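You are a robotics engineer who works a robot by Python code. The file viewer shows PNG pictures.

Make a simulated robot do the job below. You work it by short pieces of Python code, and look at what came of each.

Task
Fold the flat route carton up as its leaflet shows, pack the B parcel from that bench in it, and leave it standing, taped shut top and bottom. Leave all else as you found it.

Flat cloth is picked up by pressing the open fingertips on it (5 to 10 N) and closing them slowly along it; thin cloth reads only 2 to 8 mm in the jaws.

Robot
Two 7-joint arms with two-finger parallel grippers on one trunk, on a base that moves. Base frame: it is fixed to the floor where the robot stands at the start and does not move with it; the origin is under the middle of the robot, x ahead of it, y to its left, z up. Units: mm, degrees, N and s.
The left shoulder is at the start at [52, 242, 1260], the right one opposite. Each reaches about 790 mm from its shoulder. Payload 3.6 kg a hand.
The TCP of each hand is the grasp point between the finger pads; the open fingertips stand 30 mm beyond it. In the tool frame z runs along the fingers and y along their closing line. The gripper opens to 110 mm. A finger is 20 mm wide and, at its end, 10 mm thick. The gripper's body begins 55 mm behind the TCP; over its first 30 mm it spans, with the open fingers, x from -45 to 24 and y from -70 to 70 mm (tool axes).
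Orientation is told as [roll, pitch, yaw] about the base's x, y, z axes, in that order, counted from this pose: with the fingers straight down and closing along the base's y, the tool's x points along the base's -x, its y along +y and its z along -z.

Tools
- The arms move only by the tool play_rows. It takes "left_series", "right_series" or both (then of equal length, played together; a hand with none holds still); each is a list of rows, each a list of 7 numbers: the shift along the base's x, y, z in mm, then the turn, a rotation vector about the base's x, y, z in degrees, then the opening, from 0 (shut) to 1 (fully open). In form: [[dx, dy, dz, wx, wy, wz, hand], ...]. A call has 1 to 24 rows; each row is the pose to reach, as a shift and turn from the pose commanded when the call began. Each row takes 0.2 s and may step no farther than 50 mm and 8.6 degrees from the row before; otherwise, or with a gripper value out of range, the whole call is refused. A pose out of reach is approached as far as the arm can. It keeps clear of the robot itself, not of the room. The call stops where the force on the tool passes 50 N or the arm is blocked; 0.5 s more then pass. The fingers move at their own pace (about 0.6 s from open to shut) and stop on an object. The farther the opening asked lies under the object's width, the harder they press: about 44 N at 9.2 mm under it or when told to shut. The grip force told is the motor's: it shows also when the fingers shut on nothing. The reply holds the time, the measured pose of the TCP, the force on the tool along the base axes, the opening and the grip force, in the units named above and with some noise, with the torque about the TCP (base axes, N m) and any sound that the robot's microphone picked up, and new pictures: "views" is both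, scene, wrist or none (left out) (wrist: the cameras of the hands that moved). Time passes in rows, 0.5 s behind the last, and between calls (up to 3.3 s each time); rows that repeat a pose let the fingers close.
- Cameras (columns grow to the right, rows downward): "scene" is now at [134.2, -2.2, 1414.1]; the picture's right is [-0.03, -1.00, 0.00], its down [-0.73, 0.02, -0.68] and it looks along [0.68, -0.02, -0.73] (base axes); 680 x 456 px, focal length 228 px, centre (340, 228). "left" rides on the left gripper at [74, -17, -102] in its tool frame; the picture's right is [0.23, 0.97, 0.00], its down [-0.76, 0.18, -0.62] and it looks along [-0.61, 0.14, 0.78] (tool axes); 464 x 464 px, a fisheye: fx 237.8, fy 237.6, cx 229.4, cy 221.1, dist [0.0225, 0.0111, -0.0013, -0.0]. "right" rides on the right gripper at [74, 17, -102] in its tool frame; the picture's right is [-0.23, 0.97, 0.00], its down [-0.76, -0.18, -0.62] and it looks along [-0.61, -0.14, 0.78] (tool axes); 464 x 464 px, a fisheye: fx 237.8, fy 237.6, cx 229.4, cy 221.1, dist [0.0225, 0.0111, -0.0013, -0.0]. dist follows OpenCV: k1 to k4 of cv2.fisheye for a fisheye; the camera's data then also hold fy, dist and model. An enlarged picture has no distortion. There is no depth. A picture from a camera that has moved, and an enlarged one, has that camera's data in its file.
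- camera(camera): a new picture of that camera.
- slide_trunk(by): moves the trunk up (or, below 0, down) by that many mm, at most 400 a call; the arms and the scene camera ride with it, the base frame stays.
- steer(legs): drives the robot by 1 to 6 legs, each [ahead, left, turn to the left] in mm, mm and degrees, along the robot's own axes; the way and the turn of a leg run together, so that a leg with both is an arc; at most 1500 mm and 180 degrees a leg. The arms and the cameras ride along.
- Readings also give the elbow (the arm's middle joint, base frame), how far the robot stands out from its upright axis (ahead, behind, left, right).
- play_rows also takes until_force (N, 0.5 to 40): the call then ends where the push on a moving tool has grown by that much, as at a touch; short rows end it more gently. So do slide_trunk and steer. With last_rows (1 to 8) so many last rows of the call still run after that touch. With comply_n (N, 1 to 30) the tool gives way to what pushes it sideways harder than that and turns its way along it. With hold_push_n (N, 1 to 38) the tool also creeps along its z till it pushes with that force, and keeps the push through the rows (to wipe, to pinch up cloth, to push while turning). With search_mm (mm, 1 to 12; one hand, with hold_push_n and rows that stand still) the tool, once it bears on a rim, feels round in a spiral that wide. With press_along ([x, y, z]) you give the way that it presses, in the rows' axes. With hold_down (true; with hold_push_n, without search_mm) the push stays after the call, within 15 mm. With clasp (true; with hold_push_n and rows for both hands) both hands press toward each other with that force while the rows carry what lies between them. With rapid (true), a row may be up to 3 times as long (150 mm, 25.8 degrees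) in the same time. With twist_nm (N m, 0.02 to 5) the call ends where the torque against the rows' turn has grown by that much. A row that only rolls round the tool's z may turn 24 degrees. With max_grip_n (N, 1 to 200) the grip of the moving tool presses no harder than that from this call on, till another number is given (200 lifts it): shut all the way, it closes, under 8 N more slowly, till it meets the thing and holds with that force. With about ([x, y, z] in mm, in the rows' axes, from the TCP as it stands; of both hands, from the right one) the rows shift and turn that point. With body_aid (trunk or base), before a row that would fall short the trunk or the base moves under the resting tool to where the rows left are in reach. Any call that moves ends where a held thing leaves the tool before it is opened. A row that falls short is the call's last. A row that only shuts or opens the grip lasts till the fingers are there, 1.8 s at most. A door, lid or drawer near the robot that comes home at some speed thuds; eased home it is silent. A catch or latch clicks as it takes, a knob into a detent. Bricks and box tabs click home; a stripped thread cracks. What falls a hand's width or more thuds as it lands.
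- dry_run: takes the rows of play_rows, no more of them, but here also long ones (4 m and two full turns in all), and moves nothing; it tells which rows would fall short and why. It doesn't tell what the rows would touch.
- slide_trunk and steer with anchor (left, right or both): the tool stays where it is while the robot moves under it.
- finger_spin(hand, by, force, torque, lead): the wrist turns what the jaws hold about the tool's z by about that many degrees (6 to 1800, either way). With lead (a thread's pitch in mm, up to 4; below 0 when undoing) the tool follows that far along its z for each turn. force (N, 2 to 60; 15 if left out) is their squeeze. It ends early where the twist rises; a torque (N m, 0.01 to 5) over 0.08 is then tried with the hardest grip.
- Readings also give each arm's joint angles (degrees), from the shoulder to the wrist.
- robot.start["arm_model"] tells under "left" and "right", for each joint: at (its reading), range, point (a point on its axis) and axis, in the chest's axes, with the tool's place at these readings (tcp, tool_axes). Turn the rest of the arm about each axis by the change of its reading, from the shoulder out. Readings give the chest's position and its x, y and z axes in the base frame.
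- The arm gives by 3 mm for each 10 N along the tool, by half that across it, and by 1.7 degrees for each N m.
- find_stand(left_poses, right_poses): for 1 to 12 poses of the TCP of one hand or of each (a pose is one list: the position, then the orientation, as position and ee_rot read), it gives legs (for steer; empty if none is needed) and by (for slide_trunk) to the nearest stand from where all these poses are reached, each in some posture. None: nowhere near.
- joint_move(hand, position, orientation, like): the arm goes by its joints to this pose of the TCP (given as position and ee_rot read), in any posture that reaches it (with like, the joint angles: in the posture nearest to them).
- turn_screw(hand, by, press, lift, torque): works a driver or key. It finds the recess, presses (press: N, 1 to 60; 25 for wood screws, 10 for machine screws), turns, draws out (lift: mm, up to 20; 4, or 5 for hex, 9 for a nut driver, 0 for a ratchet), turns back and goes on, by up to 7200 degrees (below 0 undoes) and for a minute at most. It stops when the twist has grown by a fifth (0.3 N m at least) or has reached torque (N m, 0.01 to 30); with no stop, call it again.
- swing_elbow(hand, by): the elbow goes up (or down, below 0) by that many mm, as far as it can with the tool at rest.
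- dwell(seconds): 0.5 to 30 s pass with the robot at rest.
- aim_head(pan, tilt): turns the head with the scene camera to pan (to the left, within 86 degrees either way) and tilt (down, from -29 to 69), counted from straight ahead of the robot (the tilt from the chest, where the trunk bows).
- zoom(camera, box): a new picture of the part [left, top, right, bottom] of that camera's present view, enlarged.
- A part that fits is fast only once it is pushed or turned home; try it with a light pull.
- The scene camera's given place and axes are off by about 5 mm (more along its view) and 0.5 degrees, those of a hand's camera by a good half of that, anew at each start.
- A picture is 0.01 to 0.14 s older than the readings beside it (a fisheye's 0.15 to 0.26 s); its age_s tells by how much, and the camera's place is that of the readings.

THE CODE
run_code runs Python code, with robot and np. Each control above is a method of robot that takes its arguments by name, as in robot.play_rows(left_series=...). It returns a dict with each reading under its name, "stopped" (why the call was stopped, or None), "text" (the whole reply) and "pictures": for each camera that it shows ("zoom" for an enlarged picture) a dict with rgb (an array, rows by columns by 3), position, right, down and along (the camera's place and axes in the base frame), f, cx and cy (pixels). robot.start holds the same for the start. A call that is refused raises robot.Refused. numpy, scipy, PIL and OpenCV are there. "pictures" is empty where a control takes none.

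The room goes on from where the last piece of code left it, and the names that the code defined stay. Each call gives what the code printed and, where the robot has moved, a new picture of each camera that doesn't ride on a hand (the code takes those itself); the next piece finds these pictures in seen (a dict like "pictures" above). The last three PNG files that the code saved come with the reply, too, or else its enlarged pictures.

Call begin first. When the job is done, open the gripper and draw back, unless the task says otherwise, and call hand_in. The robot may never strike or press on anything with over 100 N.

Request:
begin()

```text
The code runs in /workdir/runs/start0.
t: 0.0
left_position: [461.1, 145.5, 923.8]
left_ee_rot: [0.1, 0.1, 0.0]
left_force: [-0.6, -0.8, -0.6]
left_ft_torque: [0.02, 0.0, 0.02]
left_grip_width: 109.9
left_grip_force: 0.0
left_joint angles: [63.0, 31.9, -73.0, 96.3, 99.6, -111.7, 96.4]
left_elbow: [293.9, 383.9, 1116.8]
right_position: [430.1, -201.2, 912.5]
right_ee_rot: [-0.1, 0.0, 0.0]
right_force: [0.1, -0.3, -0.6]
right_ft_torque: [0.0, 0.02, 0.01]
right_grip_width: 110.0
right_grip_force: 0.2
right_joint angles: [74.8, 44.2, -92.8, 105.2, -136.6, 92.9, -144.4]
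right_elbow: [278.4, -439.5, 1174.7]
trunk travel left (down, up): [-375.0, 388.0]
robot x, y, heading: [-0.8, 0.5, 0.1]
stands out: [515.0, 270.0, 455.0, 503.0]
chest position: [32.4, 0.4, 1261.5]
chest axes: [[0.996, 0.0, -0.0892], [0.0, 1.0, 0.0], [0.0892, 0.0, 0.996]]
head pan, tilt: [-1.4, 46.8]
at 0 s; pictures: scene
```

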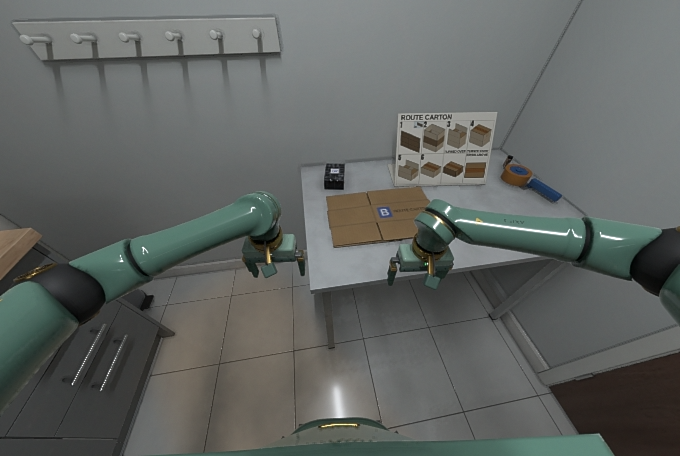

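```python
from PIL import Image
import json
def save(pic,name):
    Image.fromarray(pic['rgb']).save(name)
r=robot.zoom(camera='scene',box=[385,100,505,195]); save(r['pictures']['zoom'],'a.png'); print(r['text'])
r=robot.zoom(camera='scene',box=[300,150,440,260]); save(r['pictures']['zoom'],'b.png')
r=robot.zoom(camera='scene',box=[480,140,580,220]); save(r['pictures']['zoom'],'c.png')
print(robot.start.keys())
print(robot.start['arm_model'])
print({k:v for k,v in r['pictures']['zoom'].items() if k!='rgb'}, r['pictures']['zoom']['rgb'].shape)
```

```text
4.80 times; it has an f, cx and cy of its own
dict_keys(['stopped', 'text', 't', 'left_position', 'left_ee_rot', 'left_force', 'left_ft_torque', 'left_grip_width', 'left_grip_force', 'left_joint angles', 'left_elbow', 'right_position', 'right_ee_rot', 'right_force', 'right_ft_torque', 'right_grip_width', 'right_grip_force', 'right_joint angles', 'right_elbow', 'trunk travel left (down, up)', 'robot x, y, heading', 'stands out', 'chest position', 'chest axes', 'head pan, tilt', 'pictures', 'arm_model'])
{'left': {'at': [62.97, 31.94, -73.02, 96.33, 99.6, -111.74, 96.39], 'range': [[-66.0, 170.0], [-23.0, 147.0], [-147.0, 147.0], [2.0, 144.0], [-164.0, 164.0], [-164.0, 164.0], [-172.0, 172.0]], 'point': [[19.3, 173.7, 0.2], [19.3, 241.7, 0.2], [90.1, 291.3, -35.9], [272.3, 383.1, -119.1], [341.8, 316.1, -123.5], [439.0, 146.7, -109.2], [444.0, 146.7, -164.0]], 'axis': [[0.0, -1.0, 0.0], [0.454, 0.0, 0.891], [-0.7561, -0.529, 0.3853], [-0.2966, -0.2478, -0.9223], [-0.4964, 0.865, -0.0728], [-0.902, 0.096, 0.421], [-0.0897, 0.0004, 0.996]], 'slides': [False, False, False, False, False, False, False], 'tcp': [456.1, 146.6, -298.5], 'tool_axes': [[-0.996, -0.0008, -0.0897], [-0.0007, 1.0, -0.0005], [0.0897, -0.0004, -0.996]]},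 'right': {'at': [74.77, 44.2, -92.82, 105.18, -136.58, 92.87, -144.35], 'range': [[-66.0, 170.0], [-23.0, 147.0], [-147.0, 147.0], [2.0, 144.0], [-164.0, 164.0], [-164.0, 164.0], [-172.0, 172.0]], 'point': [[19.3, -173.6, 0.2], [19.3, -241.7, 0.2], [84.1, -306.9, -17.4], [254.4, -438.3, -65.1], [320.8, -372.0, -88.1], [409.9, -200.9, -122.0], [414.8, -200.9, -176.7]], 'axis': [[0.0, -1.0, 0.0], [-0.2623, 0.0, -0.965], [0.6918, -0.6972, -0.188], [0.295, 0.0353, 0.9548], [0.4549, 0.8736, -0.1728], [-0.4581, 0.7036, -0.5432], [0.0891, 0.0, -0.996]], 'slides': [False, False, False, False, False, False, False], 'tcp': [426.8, -200.9, -311.2], 'tool_axes': [[-0.996, -0.0001, -0.0891], [-0.0001, 1.0, 0.0], [0.0891, 0.0, -0.996]]}}
{'position': array([ 134.2,   -2.2, 1414.1]), 'right': array([-0.0252, -0.9997,  0.    ]), 'down': array([-0.7291,  0.0184, -0.6842]), 'along': array([ 0.684 , -0.0172, -0.7293]), 'f': 1301.2, 'cx': -743.0, 'cy': 501.6, 'age_s': 0.107} (456, 680, 3)
at 0 s; pictures: a.png, b.png, c.png
```

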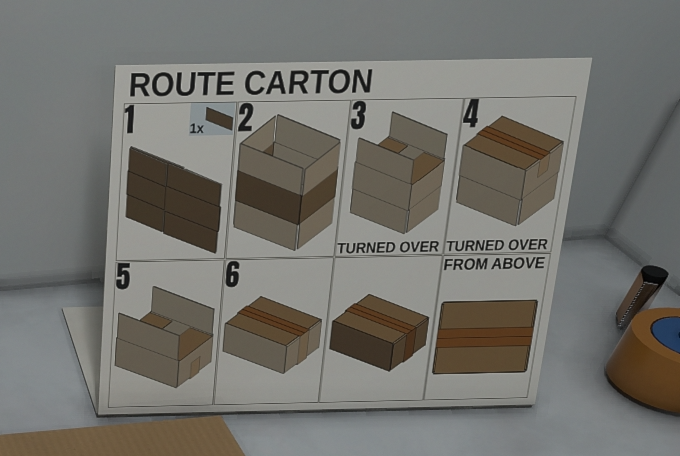

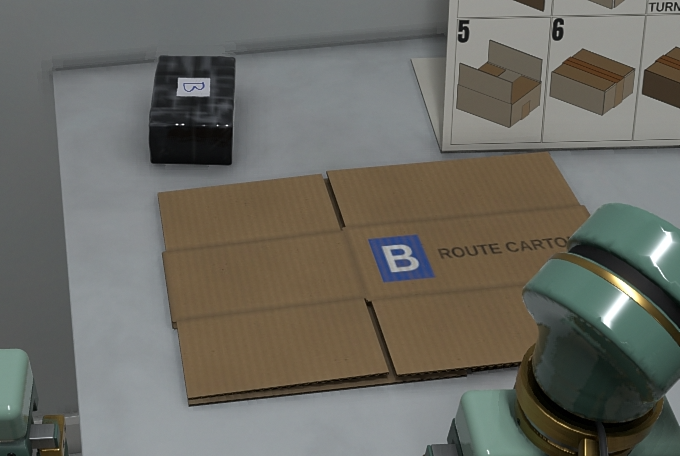

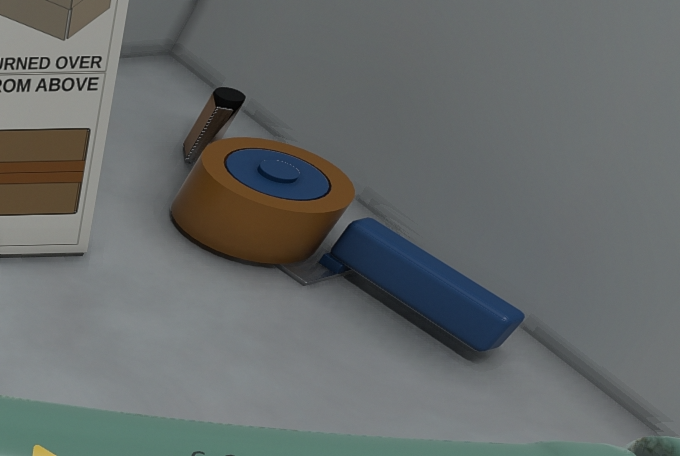

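```python
r=robot.zoom(camera='scene',box=[395,118,450,155]); save(r['pictures']['zoom'],'a.png')
r=robot.zoom(camera='scene',box=[440,118,498,157]); save(r['pictures']['zoom'],'b.png')
r=robot.zoom(camera='scene',box=[392,150,492,190]); save(r['pictures']['zoom'],'c.png')
```

```text
at 0 s; pictures: a.png, b.png, c.png
```

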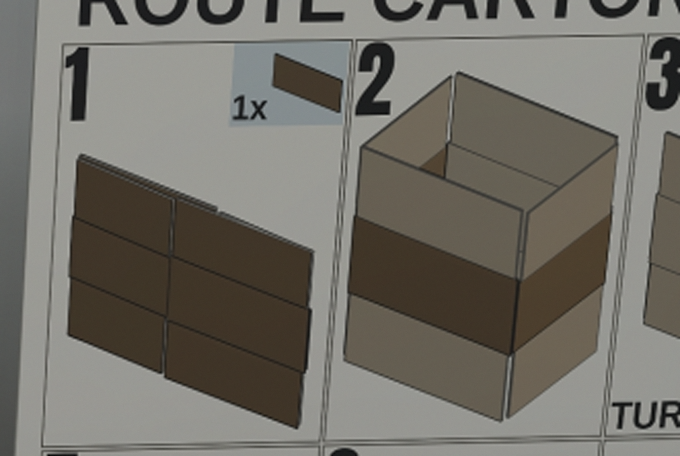

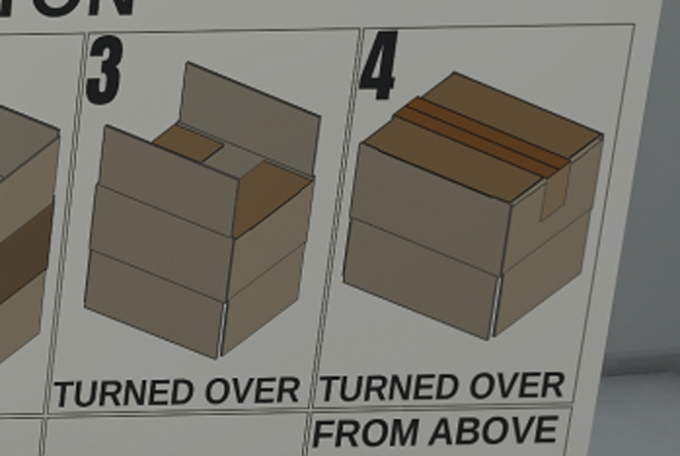

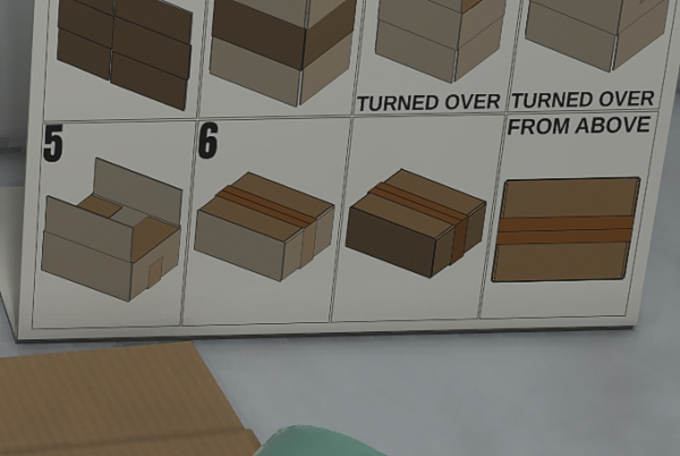

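```python
r=robot.aim_head(pan=60,tilt=35); a=r['pictures']['scene']['rgb']
r=robot.aim_head(pan=-60,tilt=35); b=r['pictures']['scene']['rgb']
Image.fromarray(np.vstack([a,b])).save('a.png')
r=robot.aim_head(pan=-15,tilt=47); S0=r['pictures']['scene']
L=robot.camera(camera='left')['pictures']['left'];R=robot.camera(camera='right')['pictures']['right']
Image.fromarray(np.hstack([L['rgb'],R['rgb']])).save('b.png')
print({k:v for k,v in L.items() if k!='rgb'})
```

```text
{'position': array([ 386.4,  129.6, 1026.2]), 'right': array([-2.288e-01,  9.735e-01, -2.000e-04]), 'down': array([0.7611, 0.1791, 0.6234]), 'along': array([ 0.607 ,  0.1425, -0.7818]), 'f': 237.8, 'cx': 229.4, 'cy': 221.1, 'fy': 237.6, 'dist': array([ 0.0225,  0.0111, -0.0013, -0.    ]), 'model': 'fisheye', 'age_s': 0.239}
at 6 s; pictures: scene, a.png, b.png
```

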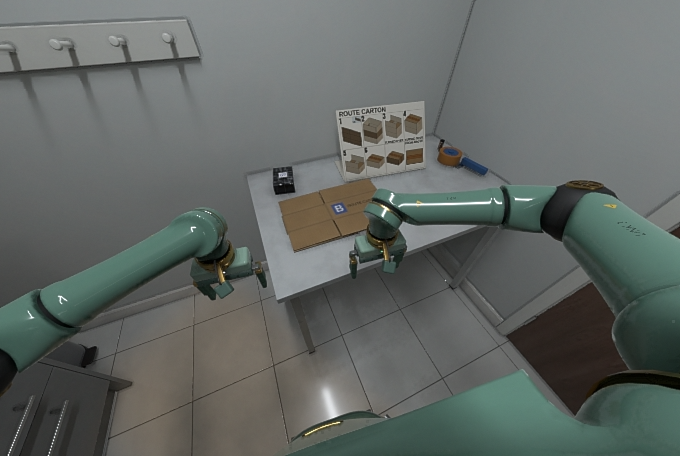

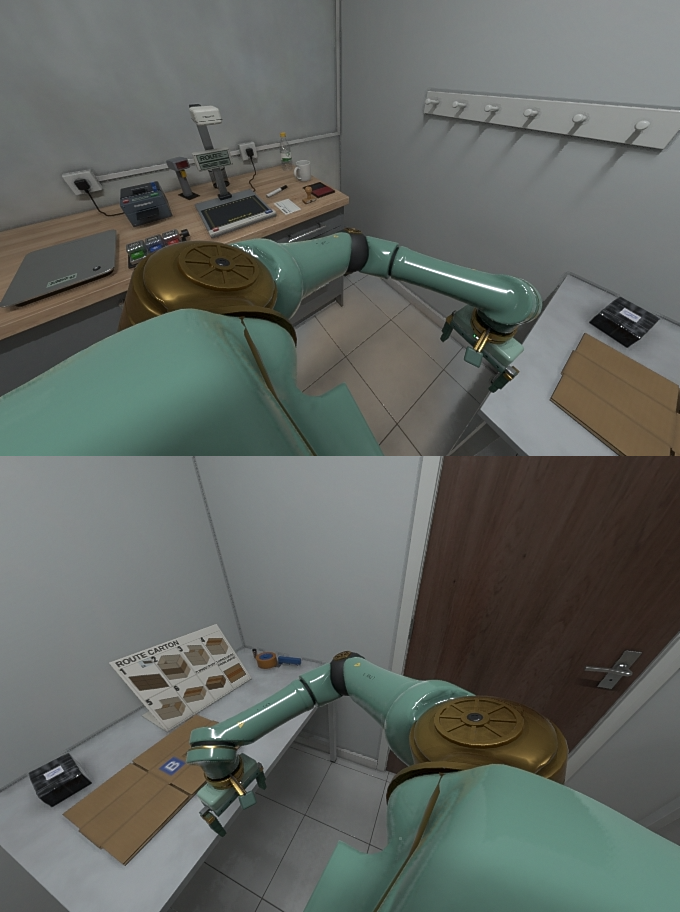

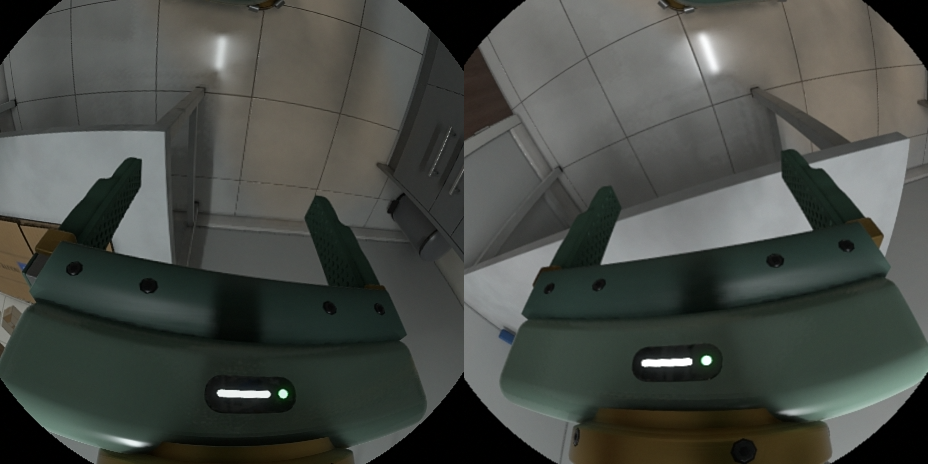

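```python
import cv2
from scipy.spatial.transform import Rotation as Rot
from PIL import ImageDraw
np.set_printoptions(precision=1,suppress=True,linewidth=150)
R0=np.diag([-1.,1,-1])
def e2R(e): return Rot.from_euler('xyz',e,degrees=True).as_matrix()@R0
def R2e(R): return Rot.from_matrix(R@R0).as_euler('xyz',degrees=True)
def ray(p,u,v):
    if p.get('model')=='fisheye':
        K=np.array([[p['f'],0,p['cx']],[0,p['fy'],p['cy']],[0,0,1.]])
        x=(u-p['cx'])/p['f'];y=(v-p['cy'])/p['fy'];td=np.hypot(x,y);th=td;k=p['dist']
        for i in range(20): th=td/(1+k[0]*th**2+k[1]*th**4+k[2]*th**6+k[3]*th**8)
        s=np.sin(th)/max(td,1e-9); d=x*s*p['right']+y*s*p['down']+np.cos(th)*p['along']
    else:
        d=(u-p['cx'])/p['f']*p['right']+(v-p['cy'])/p['f']*p['down']+p['along']
    return np.array(p['position'],float),d/np.linalg.norm(d)
def proj(p,X):
    d=np.array(X,float)-p['position'];x,y,z=d@p['right'],d@p['down'],d@p['along']
    if p.get('model')=='fisheye':
        r=np.hypot(x,y);th=np.arctan2(r,z);k=p['dist'];td=th*(1+k[0]*th**2+k[1]*th**4+k[2]*th**6+k[3]*th**8)
        return np.array([p['cx']+p['f']*td*x/r,p['cy']+p['fy']*td*y/r])
    return np.array([p['cx']+p['f']*x/z,p['cy']+p['f']*y/z])
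def onz(p,u,v,z):
    o,d=ray(p,u,v);return o+d*(z-o[2])/d[2]
def onplane(p,u,v,P,n):
    o,d=ray(p,u,v);n=np.array(n,float);return o+d*((np.array(P)-o)@n)/(d@n)
def tri(*obs):
    A=np.zeros((3,3));b=np.zeros(3);rs=[]
    for p,u,v in obs:
        o,d=ray(p,u,v);M=np.eye(3)-np.outer(d,d);A+=M;b+=M@o;rs.append((o,M))
    X=np.linalg.solve(A,b)
    return X,[round(float(np.linalg.norm(M@(X-o))),1) for o,M in rs]
def zoom(cam,box,name=None):
    p=robot.zoom(camera=cam,box=[int(x) for x in box])['pictures']['zoom']
    if name: save(p,name)
    return p
def cam(c,name=None):
    p=robot.camera(camera=c)['pictures'][c]
    if name: save(p,name)
    return p
def zoomat(c,X,w,name=None):
    p=cam(c);u,v=proj(p,X);H,W=p['rgb'].shape[:2];h=w*H/W
    l=min(max(u-w/2,0),W-w);t=min(max(v-h/2,0),H-h)
    return zoom(c,[l,t,l+w,t+h],name)
print(tri((robot.start['pictures']['scene'],310,290),(L,164,127),(R,909-464,139)))
print(tri((S0,277,299),(L,164,127),(R,909-464,139)))
P=robot.start['pictures']['scene']
for z in [720,750,780]:
    print(z,[onz(P,*q,z) for q in [(310,290),(301,166),(500,150),(326,196),(333,247),(421,187),(333,176),(520,178),(555,198)]])
```

```text
(array([470.7,  78.3, 780.1]), [2.9, 2.3, 1.1])
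(array([470.9,  77.1, 780.8]), [3.3, 2.5, 1.1])
720 [array([505.3,  88.2, 720. ]), array([1266.1,  187.6,  720. ]), array([ 1416.5, -1016.5,   720. ]), array([997.4,  43.3, 720. ]), array([685.2,  11. , 720. ]), array([1056.7, -431.6,  720. ]), array([1164.,    9.,  720.]), array([1121. , -971.8,  720. ]), array([  955. , -1045.5,   720. ])]
750 [array([489.3,  84.3, 750. ]), array([1217.2,  179.4,  750. ]), array([1361. , -972.6,  750. ]), array([960.1,  41.3, 750. ]), array([661.3,  10.5, 750. ]), array([1016.9, -413.1,  750. ]), array([1119.5,    8.5,  750. ]), array([1078.4, -929.9,  750. ]), array([  919.5, -1000.4,   750. ])]
780 [array([473.3,  80.4, 780. ]), array([1168.3,  171.2,  780. ]), array([1305.6, -928.8,  780. ]), array([922.8,  39.4, 780. ]), array([637.5,   9.9, 780. ]), array([ 977. , -394.5,  780. ]), array([1075.,    8.,  780.]), array([1035.7, -888. ,  780. ]), array([ 884. , -955.3,  780. ])]
at 6 s; pictures: none, as the robot has not moved
```

```python
TH=np.radians(7.5); TO=np.array([472.,79,0])
RT=Rot.from_euler('z',TH).as_matrix()
def t2b(p): return TO+RT@np.array(p,float)
def b2t(p): return RT.T@(np.array(p,float)-TO)
ST={}
def upd(r):
    for k,v in r.items():
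        if k not in('pictures',): ST[k]=v
    return r
r=upd(robot.slide_trunk(by=120)); print(r['text'])
g=t2b([-420,-450,0]); print(g)
r=upd(robot.steer(legs=[[0,float(g[1]),0],[float(g[0]),0,0],[0,0,7.4]])); print(r['text'])
r=upd(robot.aim_head(pan=0,tilt=50))
```

```text
t: 7.7
left_position: [461.9, 147.2, 1042.8]
left_ee_rot: [0.1, 0.2, 0.1]
left_force: [-0.5, 0.0, -0.4]
left_ft_torque: [-0.02, 0.0, -0.05]
left_grip_width: 109.9
left_grip_force: 0.0
left_joint angles: [68.8, 31.1, -84.5, 90.3, 101.6, -100.8, 90.6]
left_elbow: [291.7, 378.4, 1274.8]
right_position: [431.1, -200.9, 1032.0]
right_ee_rot: [-0.1, 0.1, 0.0]
right_force: [-0.5, 0.1, -0.3]
right_ft_torque: [0.01, 0.01, 0.05]
right_grip_width: 110.0
right_grip_force: 0.0
right_joint angles: [81.7, 40.7, -105.8, 99.6, -125.4, 82.4, -141.6]
right_elbow: [279.3, -425.4, 1326.3]
trunk travel left (down, up): [-495.0, 268.0]
robot x, y, heading: [-0.8, 0.5, 0.1]
stands out: [516.0, 270.0, 445.0, 496.0]
chest position: [11.1, -1.2, 1382.1]
chest axes: [[0.9995, 0.0, -0.0303], [0.0, 1.0, 0.0001], [0.0303, -0.0001, 0.9995]]
head pan, tilt: [-15.1, 46.9]
[ 114.3 -422.     0. ]
t: 13.0
left_position: [551.7, -209.5, 1042.9]
left_ee_rot: [0.0, 0.0, 7.8]
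left_force: [-0.1, -0.3, -0.2]
left_ft_torque: [0.01, 0.01, 0.03]
left_grip_width: 109.9
left_grip_force: 0.1
left_joint angles: [68.8, 31.2, -84.5, 90.4, 101.6, -100.8, 90.6]
left_elbow: [351.2, -2.9, 1275.2]
right_position: [568.7, -559.2, 1031.9]
right_ee_rot: [0.0, 0.1, 7.8]
right_force: [-0.3, -0.7, -1.1]
right_ft_torque: [0.03, -0.03, 0.02]
right_grip_width: 110.0
right_grip_force: 0.1
right_joint angles: [81.7, 40.8, -105.8, 99.8, -125.5, 82.4, -141.5]
right_elbow: [450.7, -799.5, 1329.3]
trunk travel left (down, up): [-495.0, 268.0]
robot x, y, heading: [114.3, -416.0, 7.9]
stands out: [515.0, 314.0, 445.0, 497.0]
chest position: [125.9, -415.2, 1382.2]
chest axes: [[0.9903, 0.1355, -0.0296], [-0.1355, 0.9908, 0.0007], [0.0294, 0.0033, 0.9996]]
head pan, tilt: [-15.1, 46.9]
at 14 s; pictures: scene
```

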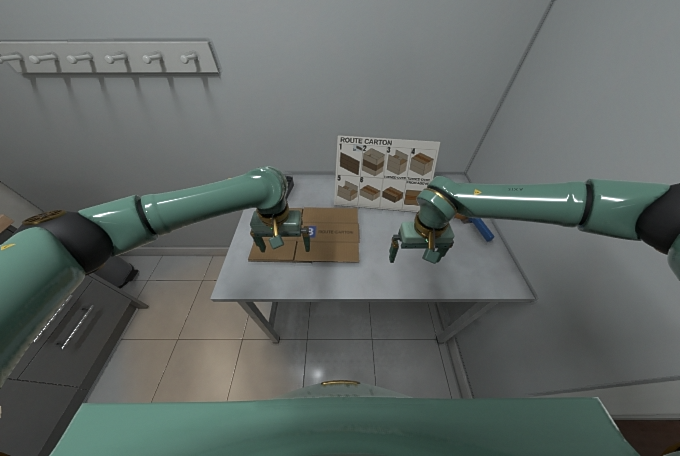

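```python
from scipy.spatial.transform import Slerp
CMD={}
OPEN={'left':1.0,'right':1.0}
def meas(h): return b2t(ST[h+'_position']), RT.T@e2R(ST[h+'_ee_rot'])
def sync(h=None):
    for k in ([h] if h else ['left','right']): CMD[k]=list(meas(k))
def F(h): return RT.T@np.array(ST[h+'_force'])
def TQ(h): return RT.T@np.array(ST[h+'_ft_torque'])
def E(r=0,p=0,y=0): return e2R([r,p,y])
def ori(z,y=None,x=None):
    z=np.array(z,float);z/=np.linalg.norm(z)
    if y is not None:
        y=np.array(y,float);y=y-z*(y@z);y/=np.linalg.norm(y);x=np.cross(y,z)
    else:
        x=np.array(x,float);x=x-z*(x@z);x/=np.linalg.norm(x);y=np.cross(z,x)
    return np.column_stack([x,y,z])
def rx(a): return Rot.from_euler('x',a,degrees=True).as_matrix()
def ry(a): return Rot.from_euler('y',a,degrees=True).as_matrix()
def rz(a): return Rot.from_euler('z',a,degrees=True).as_matrix()
def ang(A,B): return np.degrees(Rot.from_matrix(A@B.T).magnitude())
def status(hs=('left','right')):
    for h in hs:
        p,R=meas(h)
        print(h[0].upper(),'p',p,'e',R2e(R),'F',F(h),'T',np.round(TQ(h),2).tolist(),'w',ST[h+'_grip_width'],'gf',ST[h+'_grip_force'],'err',p-CMD[h][0],round(ang(R,CMD[h][1]),1))
def extra(r):
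    keys=('t:','left_','right_','trunk travel','robot x','stands out','chest ','head pan')
    for l in r['text'].split('\n'):
        if l.strip() and not l.startswith(keys): print('   >>',l)
def interp(W,v,w):
    hs=list(W);n=len(W[hs[0]]);cur={h:(CMD[h][0],CMD[h][1],OPEN[h]) for h in hs};seq={h:[] for h in hs}
    for i in range(n):
        tg={}
        for h in hs:
            q=list(W[h][i])+[None]*3
            tg[h]=(cur[h][0] if q[0] is None else np.array(q[0],float),cur[h][1] if q[1] is None else q[1],cur[h][2] if q[2] is None else q[2])
        m=max(1,*[int(np.ceil(max(np.linalg.norm(tg[h][0]-cur[h][0])/v,ang(tg[h][1],cur[h][1])/w)-1e-6)) for h in hs])
        for h in hs:
            rv=Rot.from_matrix(tg[h][1]@cur[h][1].T).as_rotvec()
            for j in range(1,m+1):
                s=j/m
                seq[h].append((cur[h][0]+s*(tg[h][0]-cur[h][0]),Rot.from_rotvec(s*rv).as_matrix()@cur[h][1],cur[h][2]+s*(tg[h][2]-cur[h][2])))
        cur=tg
    return seq
def torows(h,sq):
    return [[*map(float,RT@(p-CMD[h][0])),*map(float,RT@np.degrees(Rot.from_matrix(R@CMD[h][1].T).as_rotvec())),float(np.clip(o,0,1))] for p,R,o in sq]
def go(left=None,right=None,v=40,w=7,quiet=False,views='none',**kw):
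    W={h:(x if isinstance(x,list) else [x]) for h,x in (('left',left),('right',right)) if x is not None}
    seq=interp(W,v,w);n=len(next(iter(seq.values())))
    for i in range(0,n,24):
        args={h+'_series':torows(h,seq[h][i:i+24]) for h in seq}
        r=upd(robot.play_rows(**args,views=views,**kw));extra(r)
        bad=r['stopped'] is not None
        for h in seq:
            p,R,o=seq[h][i:i+24][-1];OPEN[h]=o
            if bad or 'hold_push_n' in kw or 'comply_n' in kw: sync(h)
            else:
                CMD[h]=[p,R]
                pm,Rm=meas(h)
                if np.linalg.norm(pm-p)>4+0.35*np.linalg.norm(F(h)) or ang(R,Rm)>3+2*np.linalg.norm(TQ(h)):
                    print('!! short',h,pm-p,ang(R,Rm));sync(h);bad=True
        if bad:
            print('STOP',r['stopped']);break
    if not quiet: status(tuple(seq))
    r['bad']=bad
    return r
def dry(left=None,right=None):
    W={h:(x if isinstance(x,list) else [x]) for h,x in (('left',left),('right',right)) if x is not None}
    seq=interp(W,1e6,170)
    r=robot.dry_run(**{h+'_series':torows(h,seq[h]) for h in seq});print(r['text']);return r
def rel(h,d=(0,0,0),dR=None,o=None): return (CMD[h][0]+np.array(d,float),CMD[h][1] if dR is None else dR@CMD[h][1],o)
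def grip(h,o,n=3,**kw):
    OPEN[h]=o
    return go(**{h:[(None,None,o)]*n},**kw)
def jm(h,p,R,like=None):
    kw={} if like is None else {'like':[float(x) for x in like]}
    r=upd(robot.joint_move(hand=h,position=[float(x) for x in t2b(p)],orientation=[float(x) for x in R2e(RT@R)],**kw));extra(r);sync(h);status((h,));print(ST[h+'_joint angles']);return r
def tz(p,u,v,z): return b2t(onz(p,u,v,z))
def ttri(*o):
    X,e=tri(*o);return b2t(X),e
def tproj(p,X): return proj(p,t2b(X))
def zt(c,X,w,name=None): return zoomat(c,t2b(X),w,name)
def robot_t():
    x,y,h=ST['robot x, y, heading'];return b2t([x,y,0])[:2],h-np.degrees(TH)
def trunk(by,**kw):
    r=upd(robot.slide_trunk(by=by,**kw));extra(r);sync();print('chest',b2t(ST['chest position']),ST['trunk travel left (down, up)']);return r
def drive(u,v,hd=0,**kw):
    p,h=robot_t();d=rz(-h)@np.array([u-p[0],v-p[1],0])
    legs=[[float(d[0]),float(d[1]),0.]]
    if abs(hd-h)>1: legs.append([0.,0.,float(hd-h)])
    r=upd(robot.steer(legs=legs,**kw));extra(r);sync();print('robot',robot_t(),r['stopped']);return r
def head(pan,tilt): return upd(robot.aim_head(pan=pan,tilt=tilt))['pictures']['scene']
sync();status();print(robot_t())
r=go(left=([20,-60,1040],E()),right=([-20,-720,1040],E()))
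S1=cam('scene')
Z1=zt('scene',[290,-320,780],170,'a.png')
Z2=zt('scene',[380,-1020,800],110,'b.png')
```

```text
L p [  42.  -296.2 1042.4] e [0.  0.  0.3] F [ 0.7 -0.2 -0.8] T [0.03, -0.0, -0.01] w 109.9 gf 0.0 err [0. 0. 0.] 0.0
R p [  12.1 -644.1 1032.4] e [-0.   0.2  0.3] F [ 0.3 -0.2 -0.3] T [0.01, 0.01, 0.01] w 110.0 gf 0.0 err [0. 0. 0.] 0.0
(array([-419.3, -444. ]), np.float64(0.40000000000000124))
   >> left joints allow a turn about the tool's z of: [230.0, -110.0]
   >> right joints allow a turn about the tool's z of: [350.0, -30.0]
L p [  18.5  -59.  1039.3] e [-0.2  0.   0.2] F [-0.3  0.3 -0.4] T [0.02, -0.02, 0.03] w 109.9 gf 0.0 err [-1.5  1.  -0.7] 0.3
R p [ -19.3 -720.3 1039.4] e [ 0.1 -0.1 -0.2] F [-0.6  1.   0.4] T [-0.03, -0.04, 0.02] w 110.0 gf 0.1 err [ 0.7 -0.3 -0.6] 0.2
at 16 s; pictures: scene, a.png, b.png
```

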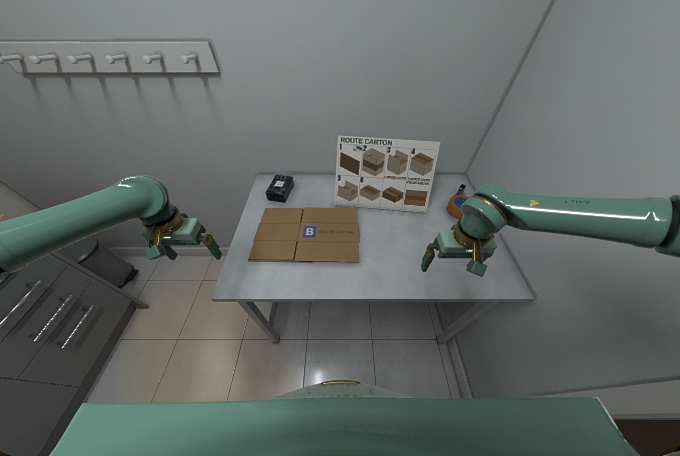

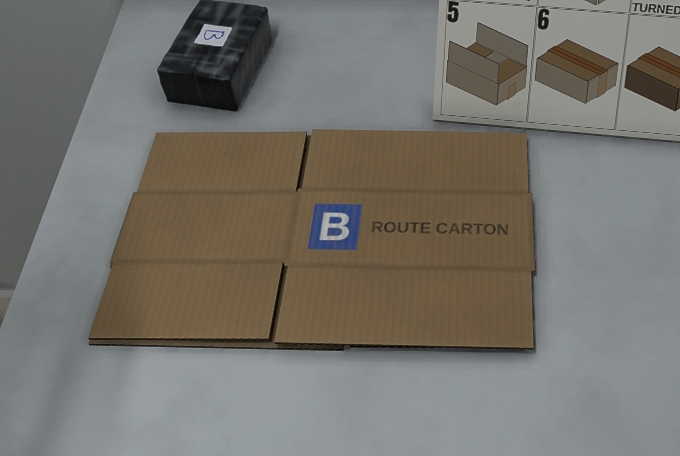

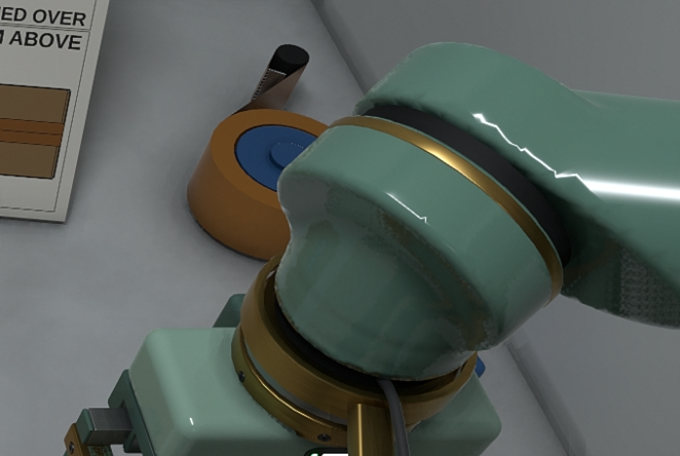

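```python
for n,q in dict(NL=(90,338),NmL=(271,339),NmR=(275,343),NR=(534,347),FL=(156,133),FmL=(306,133),FmR=(313,130),FR=(527,132),wallNL=(110,263),wallFL=(133,192),wallNR=(536,270),wallFR=(533,194),wNm=(284,264),wFm=(299,190),botgap=(345,349)).items():
    print(n,tz(Z1,*q,790))
print('leaf',tz(Z1,433,120,780),tz(Z1,680,141,780),tz(Z2,65,221,780))
print('table',[tz(S1,*q,780) for q in [(211,298),(536,298),(258,172),(463,172)]])
print('parcel',tz(Z1,167,102,780),tz(Z1,238,111,780),tz(Z1,270,40,780))
print(tz(Z1,158,70,825),tz(Z1,232,79,825),tz(Z1,267,7,825),tz(Z1,200,1,825))
r=go(right=([-20,-560,1040],E()))
Z2=zt('scene',[380,-1020,800],110,'b.png')
Z3=zt('scene',[600,-160,800],60,'c.png')
```

```text
NL [148.3 -94.6 790. ]
NmL [ 148.  -266.5  790. ]
NmR [ 143.6 -270.9  790. ]
NR [ 140.4 -515.5  790. ]
FL [422.2 -98.1 790. ]
FmL [ 423.  -269.3  790. ]
FmR [ 427.9 -276.8  790. ]
FR [ 425.9 -521.8  790. ]
wallNL [237.  -91.5 790. ]
wallFL [332.5 -92.6 790. ]
wallNR [ 230.3 -522.   790. ]
wallFR [ 331.8 -524.   790. ]
wNm [ 236.6 -267.7  790. ]
wFm [ 336.3 -271.4  790. ]
botgap [ 137.3 -337.6  790. ]
leaf [ 455.2 -413.5  780. ] [ 422.2 -697.9  780. ] [ 406.3 -833.4  780. ]
table [array([  0.3,  -2.3, 780. ]), array([    5.7, -1111.8,   780. ]), array([707.6,   4. , 780. ]), array([  713. , -1104.2,   780. ])]
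parcel [484.3 -95.3 780. ] [ 469.2 -182.5  780. ] [ 599.6 -202.7  780. ]
[490.1 -94.5 825. ] [ 475.  -182.9  825. ] [ 608.3 -204.8  825. ] [ 620.  -119.2  825. ]
   >> right joints allow a turn about the tool's z of: [320.0, -50.0]
R p [ -19.2 -558.1 1041.1] e [ 0.   0.  -0.3] F [ 0.1 -0.2  0.5] T [0.03, -0.02, -0.01] w 110.0 gf 0.0 err [0.8 1.9 1.1] 0.3
at 17 s; pictures: scene, b.png, c.png
```

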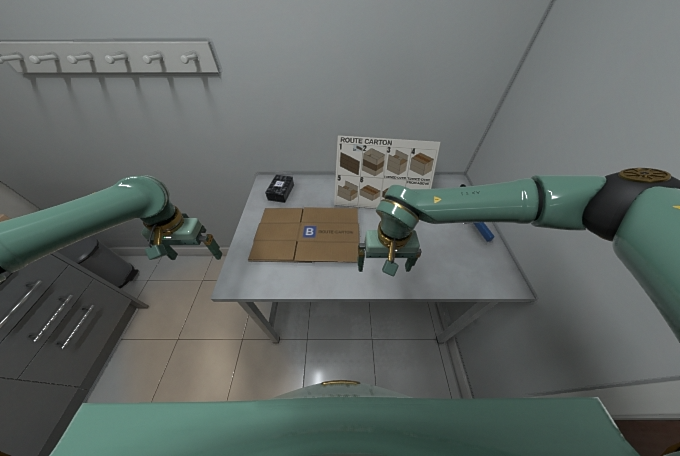

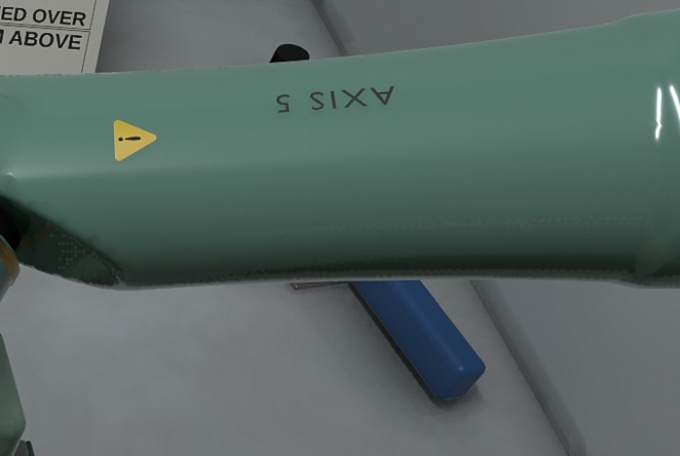

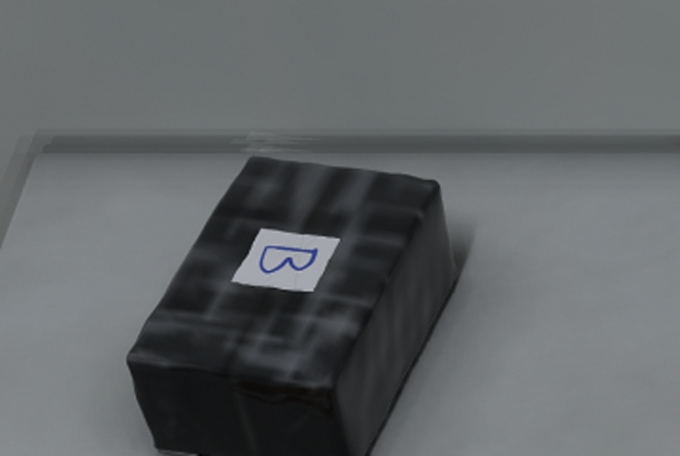

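```python
print('wall floor',tz(S1,447,345,0),tz(S1,462,395,0), 'back',tz(S1,130,256,0),tz(S1,220,256,0))
drive(-310,-520)
dry(right=([300,-950,1000],E(0,-20,0)))
r=go(right=([300,-950,1000],E(0,-20,0)))
print(b2t(ST['right_elbow']))
G1=cam('right','a.png')
G1z=zt('right',[400,-1010,800],200,'b.png')
```

```text
wall floor [   37.5 -1097.5     0. ] [ -210.  -1105.4     0. ] back [ 671.  1226.9    0. ] [674.5 512.8   0. ]
robot (array([-309.5, -517. ]), np.float64(0.40000000000000124)) None
right hand would fall short: row 1 (row 1: joint 7 at its end (1 is at the shoulder); short by 53.0 mm and 2.0 degrees; another posture of the arm reaches the last pose; with body_aid the robot looks for a place from which the rows are in reach)
   >> right hand out of reach, approached as far as the arm can: row 9 (row 9: joint 7 at its end (1 is at the shoulder); short by 13.0 mm and 1.0 degrees)
   >> right joints allow a turn about the tool's z of: [340.0, 0.0]
!! short right [-28.3  41.7   7.1] 2.402821526493143
STOP None
R p [ 271.7 -908.3 1007.1] e [  0.1 -17.6  -0.1] F [ 1.9  1.1 -0.3] T [0.01, 0.01, 0.03] w 110.0 gf 0.0 err [0. 0. 0.] 0.0
[ -28.4 -942.6 1342.1]
at 22 s; pictures: scene, a.png, b.png
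```

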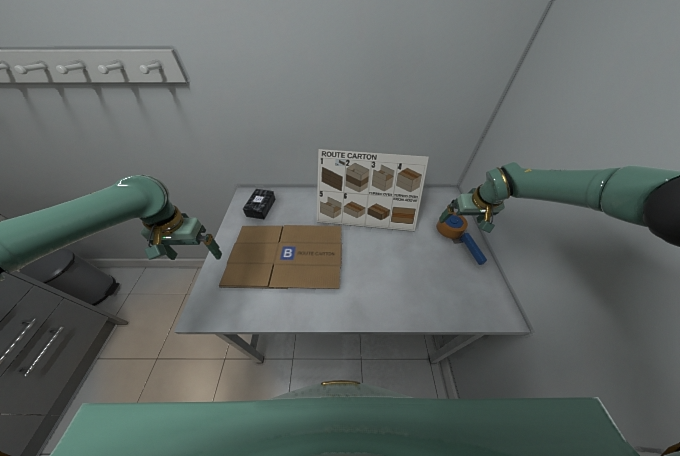

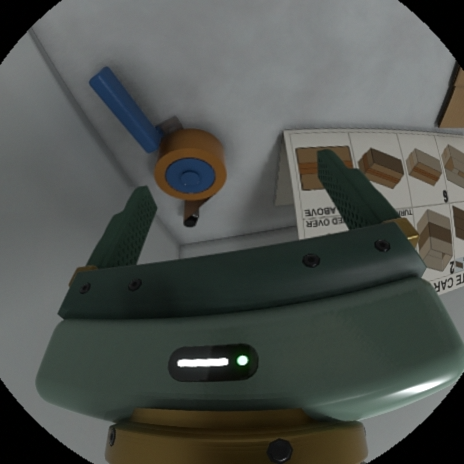

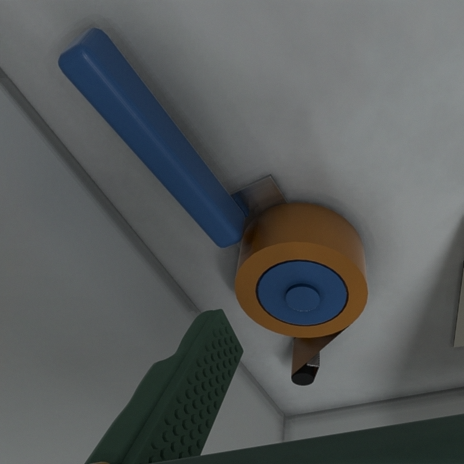

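```python
from scipy.optimize import least_squares
AM=robot.start['arm_model']
def chest(): return b2t(ST['chest position']), RT.T@np.array(ST['chest axes']).T
def fk(h,q,ch=None,full=False):
    m=AM[h];R=np.eye(3);t=np.zeros(3);pts=[]
    for i in range(7):
        a=np.array(m['axis'][i]);a/=np.linalg.norm(a);p=np.array(m['point'][i])
        pts.append(R@p+t)
        Ri=Rot.from_rotvec(a*np.radians(q[i]-m['at'][i])).as_matrix()
        t=R@(p-Ri@p)+t;R=R@Ri
    cp,cR=ch or chest()
    P=cp+cR@(R@np.array(m['tcp'])+t);Rr=cR@R@np.array(m['tool_axes']).T
    if full: return P,Rr,[cp+cR@x for x in pts]
    return P,Rr
for h in ['left','right']:
    P,Rr=fk(h,ST[h+'_joint angles']);print(P-meas(h)[0],ang(Rr,meas(h)[1]),ST[h+'_joint angles'])
def ik(h,p,R,q0=None,ch=None,wq=0.02):
    q0=np.array(ST[h+'_joint angles'] if q0 is None else q0,float);rg=np.array(AM[h]['range']);lo=rg[:,0]+3;hi=rg[:,1]-3
    def f(q):
        P,Rr=fk(h,q,ch);return np.r_[P-p,3*np.degrees(Rot.from_matrix(Rr@R.T).as_rotvec()),wq*(q-q0)]
    s=least_squares(f,np.clip(q0,lo+.1,hi-.1),bounds=(lo,hi),max_nfev=60)
    return s.x,float(np.linalg.norm(s.fun[:6]))
def flip(q):
    q=np.array(q,float);w=lambda a:(a+180)%360-180
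    q[4]=w(q[4]+180);q[5]=-q[5];q[6]=w(q[6]+180);return q
q=flip(ST['right_joint angles']);print(q,fk('right',q)[0],meas('right')[0],ang(fk('right',q)[1],meas('right')[1]))
print(ik('right',np.array([400,-950,980]),E(0,-10,0),q))
```

```text
[-1.8 -0.5  1. ] 0.10594724807935525 [62.3, 61.4, -77.3, 92.1, 103.1, -92.4, 58.3]
[-1.1 -0.8  1.1] 0.09708377900787449 [86.6, 40.5, -124.1, 59.3, -91.3, 45.9, -172.2]
[  86.6   40.5 -124.1   59.3   88.7  -45.9    7.8] [ 291.5 -952.6 1021.7] [ 271.7 -908.3 1007.1] 44.924623815181526
(array([ 71.6,  20.5, -99. ,  11.1, 114.7, -49.7,   3.9]), 78.9036892514002)
at 22 s; pictures: none, as the robot has not moved
```

```python
def margin(h,q):
    rg=np.array(AM[h]['range']);return float(np.min(np.minimum(q-rg[:,0],rg[:,1]-q)))
def iks(h,p,R,n=14,ch=None,show=True):
    rs=np.random.RandomState(0);out=[]
    for i in range(n):
        q0=np.array([60,40,-70,80,0,0,0])+np.r_[rs.randn(4)*15,rs.uniform(-150,150,3)]
        q,e=ik(h,np.array(p,float),R,q0,ch,wq=0.005)
        if e<2: out.append((margin(h,q),q,fk(h,q,ch,True)[2][3]))
    out.sort(key=lambda x:-x[0])
    if show:
        for m,q,el in out[:6]: print(round(m),q,'elbow',el)
    return out
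print(chest())
trunk(-80)
o=iks('right',[380,-950,960],E(0,-15,0))
```

```text
(array([-301.6, -520.6, 1381.2]), array([[ 1., -0.,  0.],
       [ 0.,  1., -0.],
       [-0.,  0.,  1.]]))
chest [-289.4 -518.7 1300. ] [-415.0, 348.0]
at 23 s; pictures: scene
```

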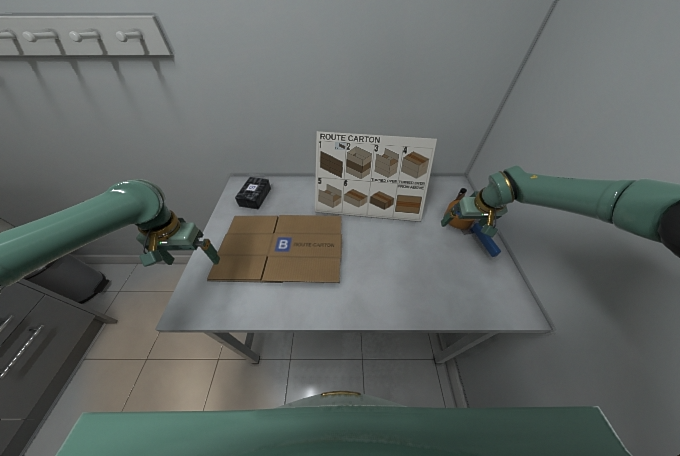

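```python
r=go(left=([-20,-20,960],E(-20,20,0)))
cam('left','a.png');print(ST['left_joint angles'],ST['stands out'])
```

```text
>> left joints allow a turn about the tool's z of: [200.0, -140.0]
L p [-18.9 -19.4 959.3] e [-20.2  20.   -0. ] F [ 0.2 -0.2  0.2] T [-0.04, -0.02, 0.04] w 109.9 gf 0.0 err [ 1.1  0.6 -0.7] 0.2
[44.6, 82.0, -66.8, 84.8, 138.1, -100.7, 30.9] [609.0, 310.0, 627.0, 513.0]
at 25 s; pictures: scene, a.png
```

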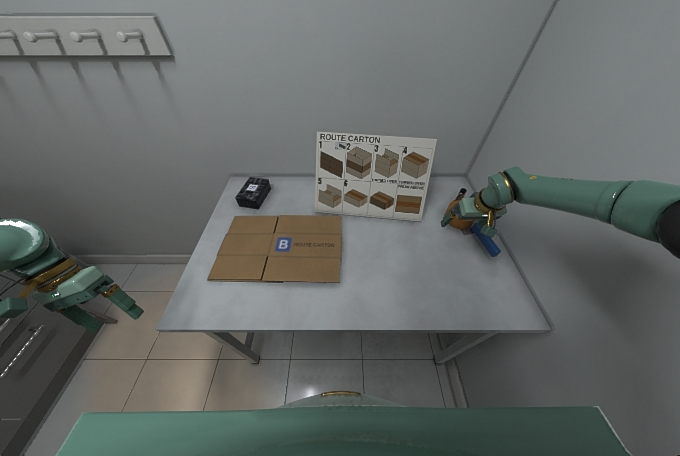

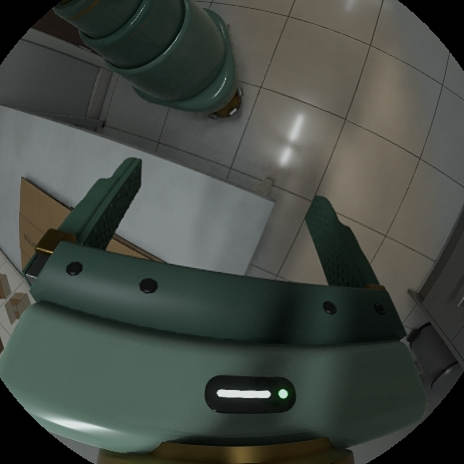

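```python
r=go(left=([-130,20,900],E(-50,0,-20)))
Lb=cam('left','a.png');print(ST['left_joint angles'],ST['stands out'])
im=Image.fromarray(Lb['rgb']).resize((928,928));d=ImageDraw.Draw(im)
for u in [0,-50,-100,-150,-200,-250]:
    pts=[tuple(2*tproj(Lb,[u,-517,z])) for z in range(200,1250,50)]
    d.line(pts,fill=(255,0,0) if u%100==0 else (255,255,0));d.text(pts[8],str(u))
d.line([tuple(2*tproj(Lb,[u,-517,780])) for u in range(-300,20,20)],fill=(0,255,255))
im.save('a.png')
```

```text
>> left joints allow a turn about the tool's z of: [190.0, -190.0]
L p [-128.8   21.5  897.5] e [-50.   -0.2 -20. ] F [-0.1  0.   0.9] T [0.02, 0.01, 0.0] w 109.9 gf 0.1 err [ 1.2  1.5 -2.5] 0.2
[0.6, 76.3, -37.5, 58.9, 164.5, -110.7, -26.0] [609.0, 310.0, 723.0, 513.0]
at 27 s; pictures: scene, a.png
```

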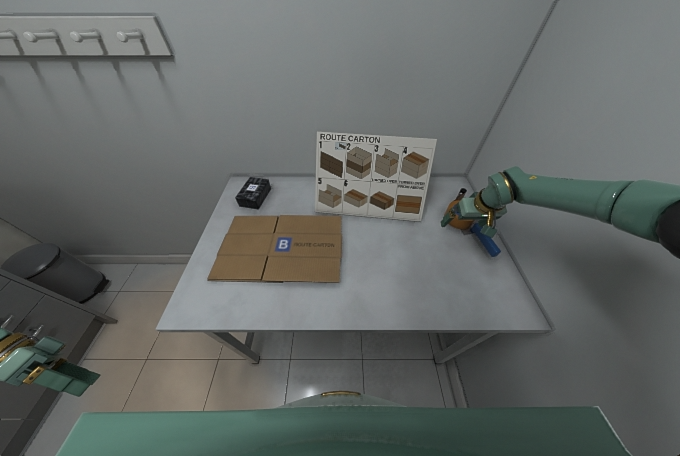

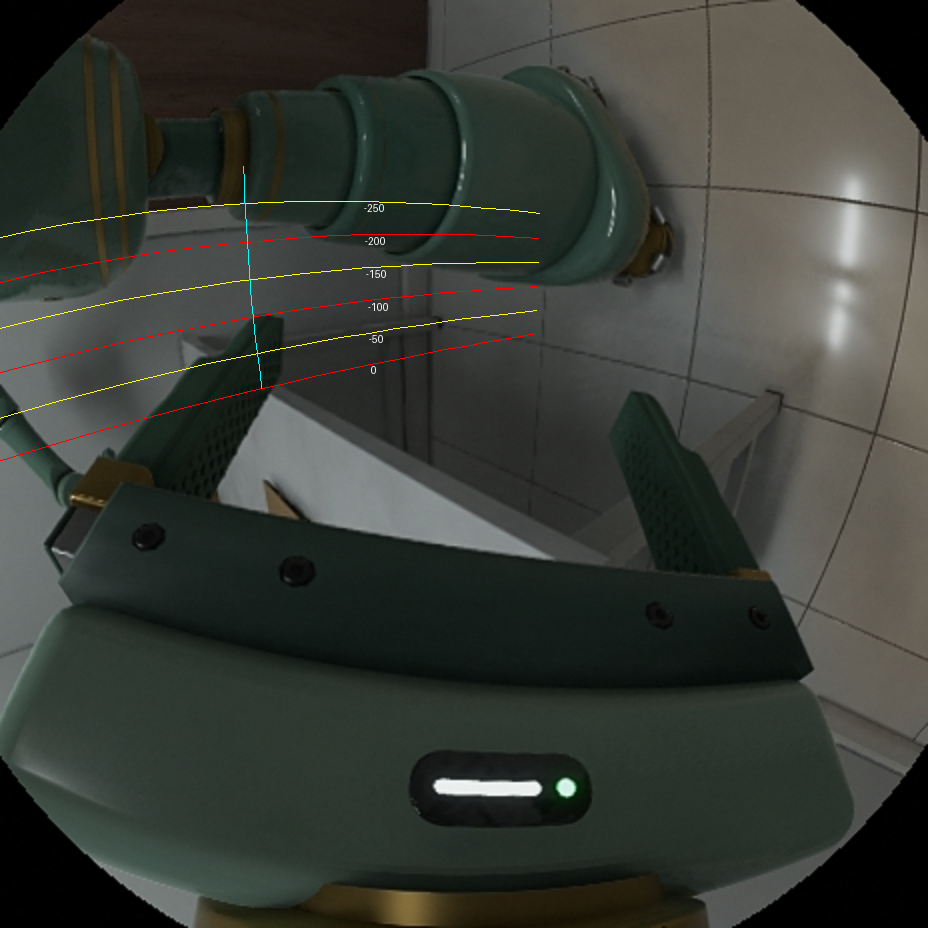

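```python
r=go(left=[([-60,-20,1000],E(-20,0,0)),([60,-200,1040],E())],right=([150,-800,1040],E()))  if False else None
r=go(left=[([-60,-20,1000],E(-20,0,0)),([60,-200,1040],E())])
r=go(right=([150,-800,1000],E()))
drive(-195,-530)
o=iks('right',[400,-950,950],E(0,-15,0))
print(ST['right_joint angles'])
```

```text
>> left joints allow a turn about the tool's z of: [240.0, -120.0]
L p [  60.4 -199.6 1037. ] e [0.2 0.2 0. ] F [-1.1  0.6 -0.3] T [0.02, -0.02, 0.02] w 109.9 gf 0.0 err [ 0.4  0.4 -3. ] 0.3
   >> right joints allow a turn about the tool's z of: [350.0, -20.0]
R p [ 150.6 -803.2 1001.3] e [-0.3 -0.3 -0. ] F [ 0.4 -0.2  1.5] T [0.03, 0.02, 0.03] w 110.0 gf 0.0 err [ 0.6 -3.2  1.3] 0.4
robot (array([-200.7, -534.9]), np.float64(0.10000000000000053)) None
52 [ 70.2  43.7 -78.3  53.6  96.4 -72.4  30.8] elbow [  71.6 -968.5 1207.3]
52 [ 61.3  41.  -57.6  53.6  86.3 -81.2  31. ] elbow [  65.1 -959.9 1178.3]
52 [ 55.5  37.1 -41.4  53.6  77.9 -88.2  30. ] elbow [  62.3 -946.7 1155.8]
52 [ 55.1  36.7 -40.1  53.6  77.2 -88.7  29.9] elbow [  62.2 -945.3 1154. ]
52 [ 55.4  37.  -41.   53.6  77.7 -88.4  29.9] elbow [  62.3 -946.2 1155.2]
51 [ 78.3  43.9 -96.2  53.6 105.4 -64.7  29.3] elbow [  79.4 -969.4 1231.9]
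[101.1, 48.8, -120.4, 99.0, -110.5, 76.6, -152.8]
at 33 s; pictures: scene
```

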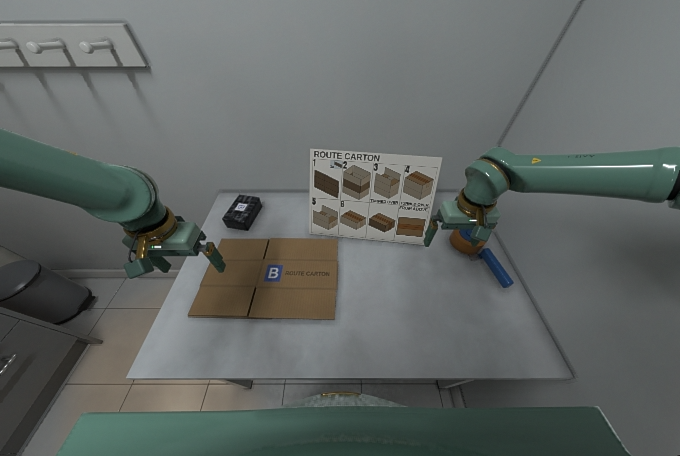

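```python
print(b2t(ST['right_elbow']),ST['stands out'])
r=go(right=([220,-720,1080],E()))
q,e=ik('right',np.array([220,-720,1080.]),E(),[75,40,-80,90,100,-100,70]);print(q,e,fk('right',q,None,True)[2][3])
jm('right',[220,-720,1080],E(),like=q)
print(b2t(ST['right_elbow']),ST['stands out'])
```

```text
[  69.8 -991.8 1316. ] [517.0, 284.0, 502.0, 537.0]
   >> right joints allow a turn about the tool's z of: [340.0, -30.0]
R p [ 221.2 -722.1 1082.2] e [-0.3 -0.3  0.1] F [ 0.1  0.5 -0.3] T [0.04, -0.03, -0.02] w 110.0 gf 0.1 err [ 1.2 -2.1  2.2] 0.4
[  88.5   45.4  -89.   112.9  120.1 -108.   102.2] 0.009326429982337663 [  83.6 -975.1 1277.7]
R p [ 221.  -719.6 1081.1] e [ 0.2 -0.1 -0.1] F [-0.8 -0.9 -0.7] T [0.0, 0.02, 0.04] w 110.0 gf 0.1 err [0. 0. 0.] 0.0
[89.8, 45.5, -90.6, 113.2, 119.8, -106.3, 101.7]
[  82.3 -975.6 1282.8] [473.0, 284.0, 503.0, 506.0]
at 39 s; pictures: scene
```

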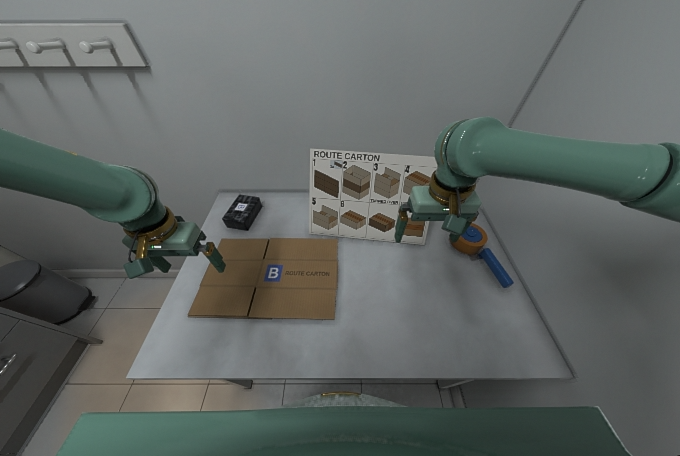

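```python
print('leaf top',ttri((S1,337,136),(seen['scene'],310,149)),ttri((S1,439,141),(seen['scene'],443,157)))
r=go(right=[([250,-960,1000],E(0,-5,0)),([440,-965,950],E(0,-5,0))],v=30)
print(b2t(ST['right_elbow']),ST['stands out'])
G2=cam('right','a.png')
G2z=zt('right',[410,-1000,810],230,'b.png')
G2y=zt('right',[500,-1000,810],100,'c.png')
```

```text
leaf top (array([ 629.7, -427.1, 1025.8]), [1.3, 1.3]) (array([ 464.5, -805.1, 1098.7]), [4.0, 4.0])
   >> right hand out of reach, approached as far as the arm can: row 16 (row 16: the arm is stretched; short by 28.0 mm and 0.0 degrees)
   >> right joints allow a turn about the tool's z of: [160.0, -190.0]
!! short right [-27.9   0.6   4.3] 0.3364023203384527
STOP None
R p [ 412.1 -964.4  954.3] e [-0.2 -4.8  0.2] F [ 0.5 -0.2  0.1] T [0.01, -0.0, 0.01] w 110.0 gf 0.1 err [0. 0. 0.] 0.0
[ 128.9 -878.1 1219.7] [650.0, 284.0, 503.0, 502.0]
at 44 s; pictures: scene, a.png, b.png, c.png
```

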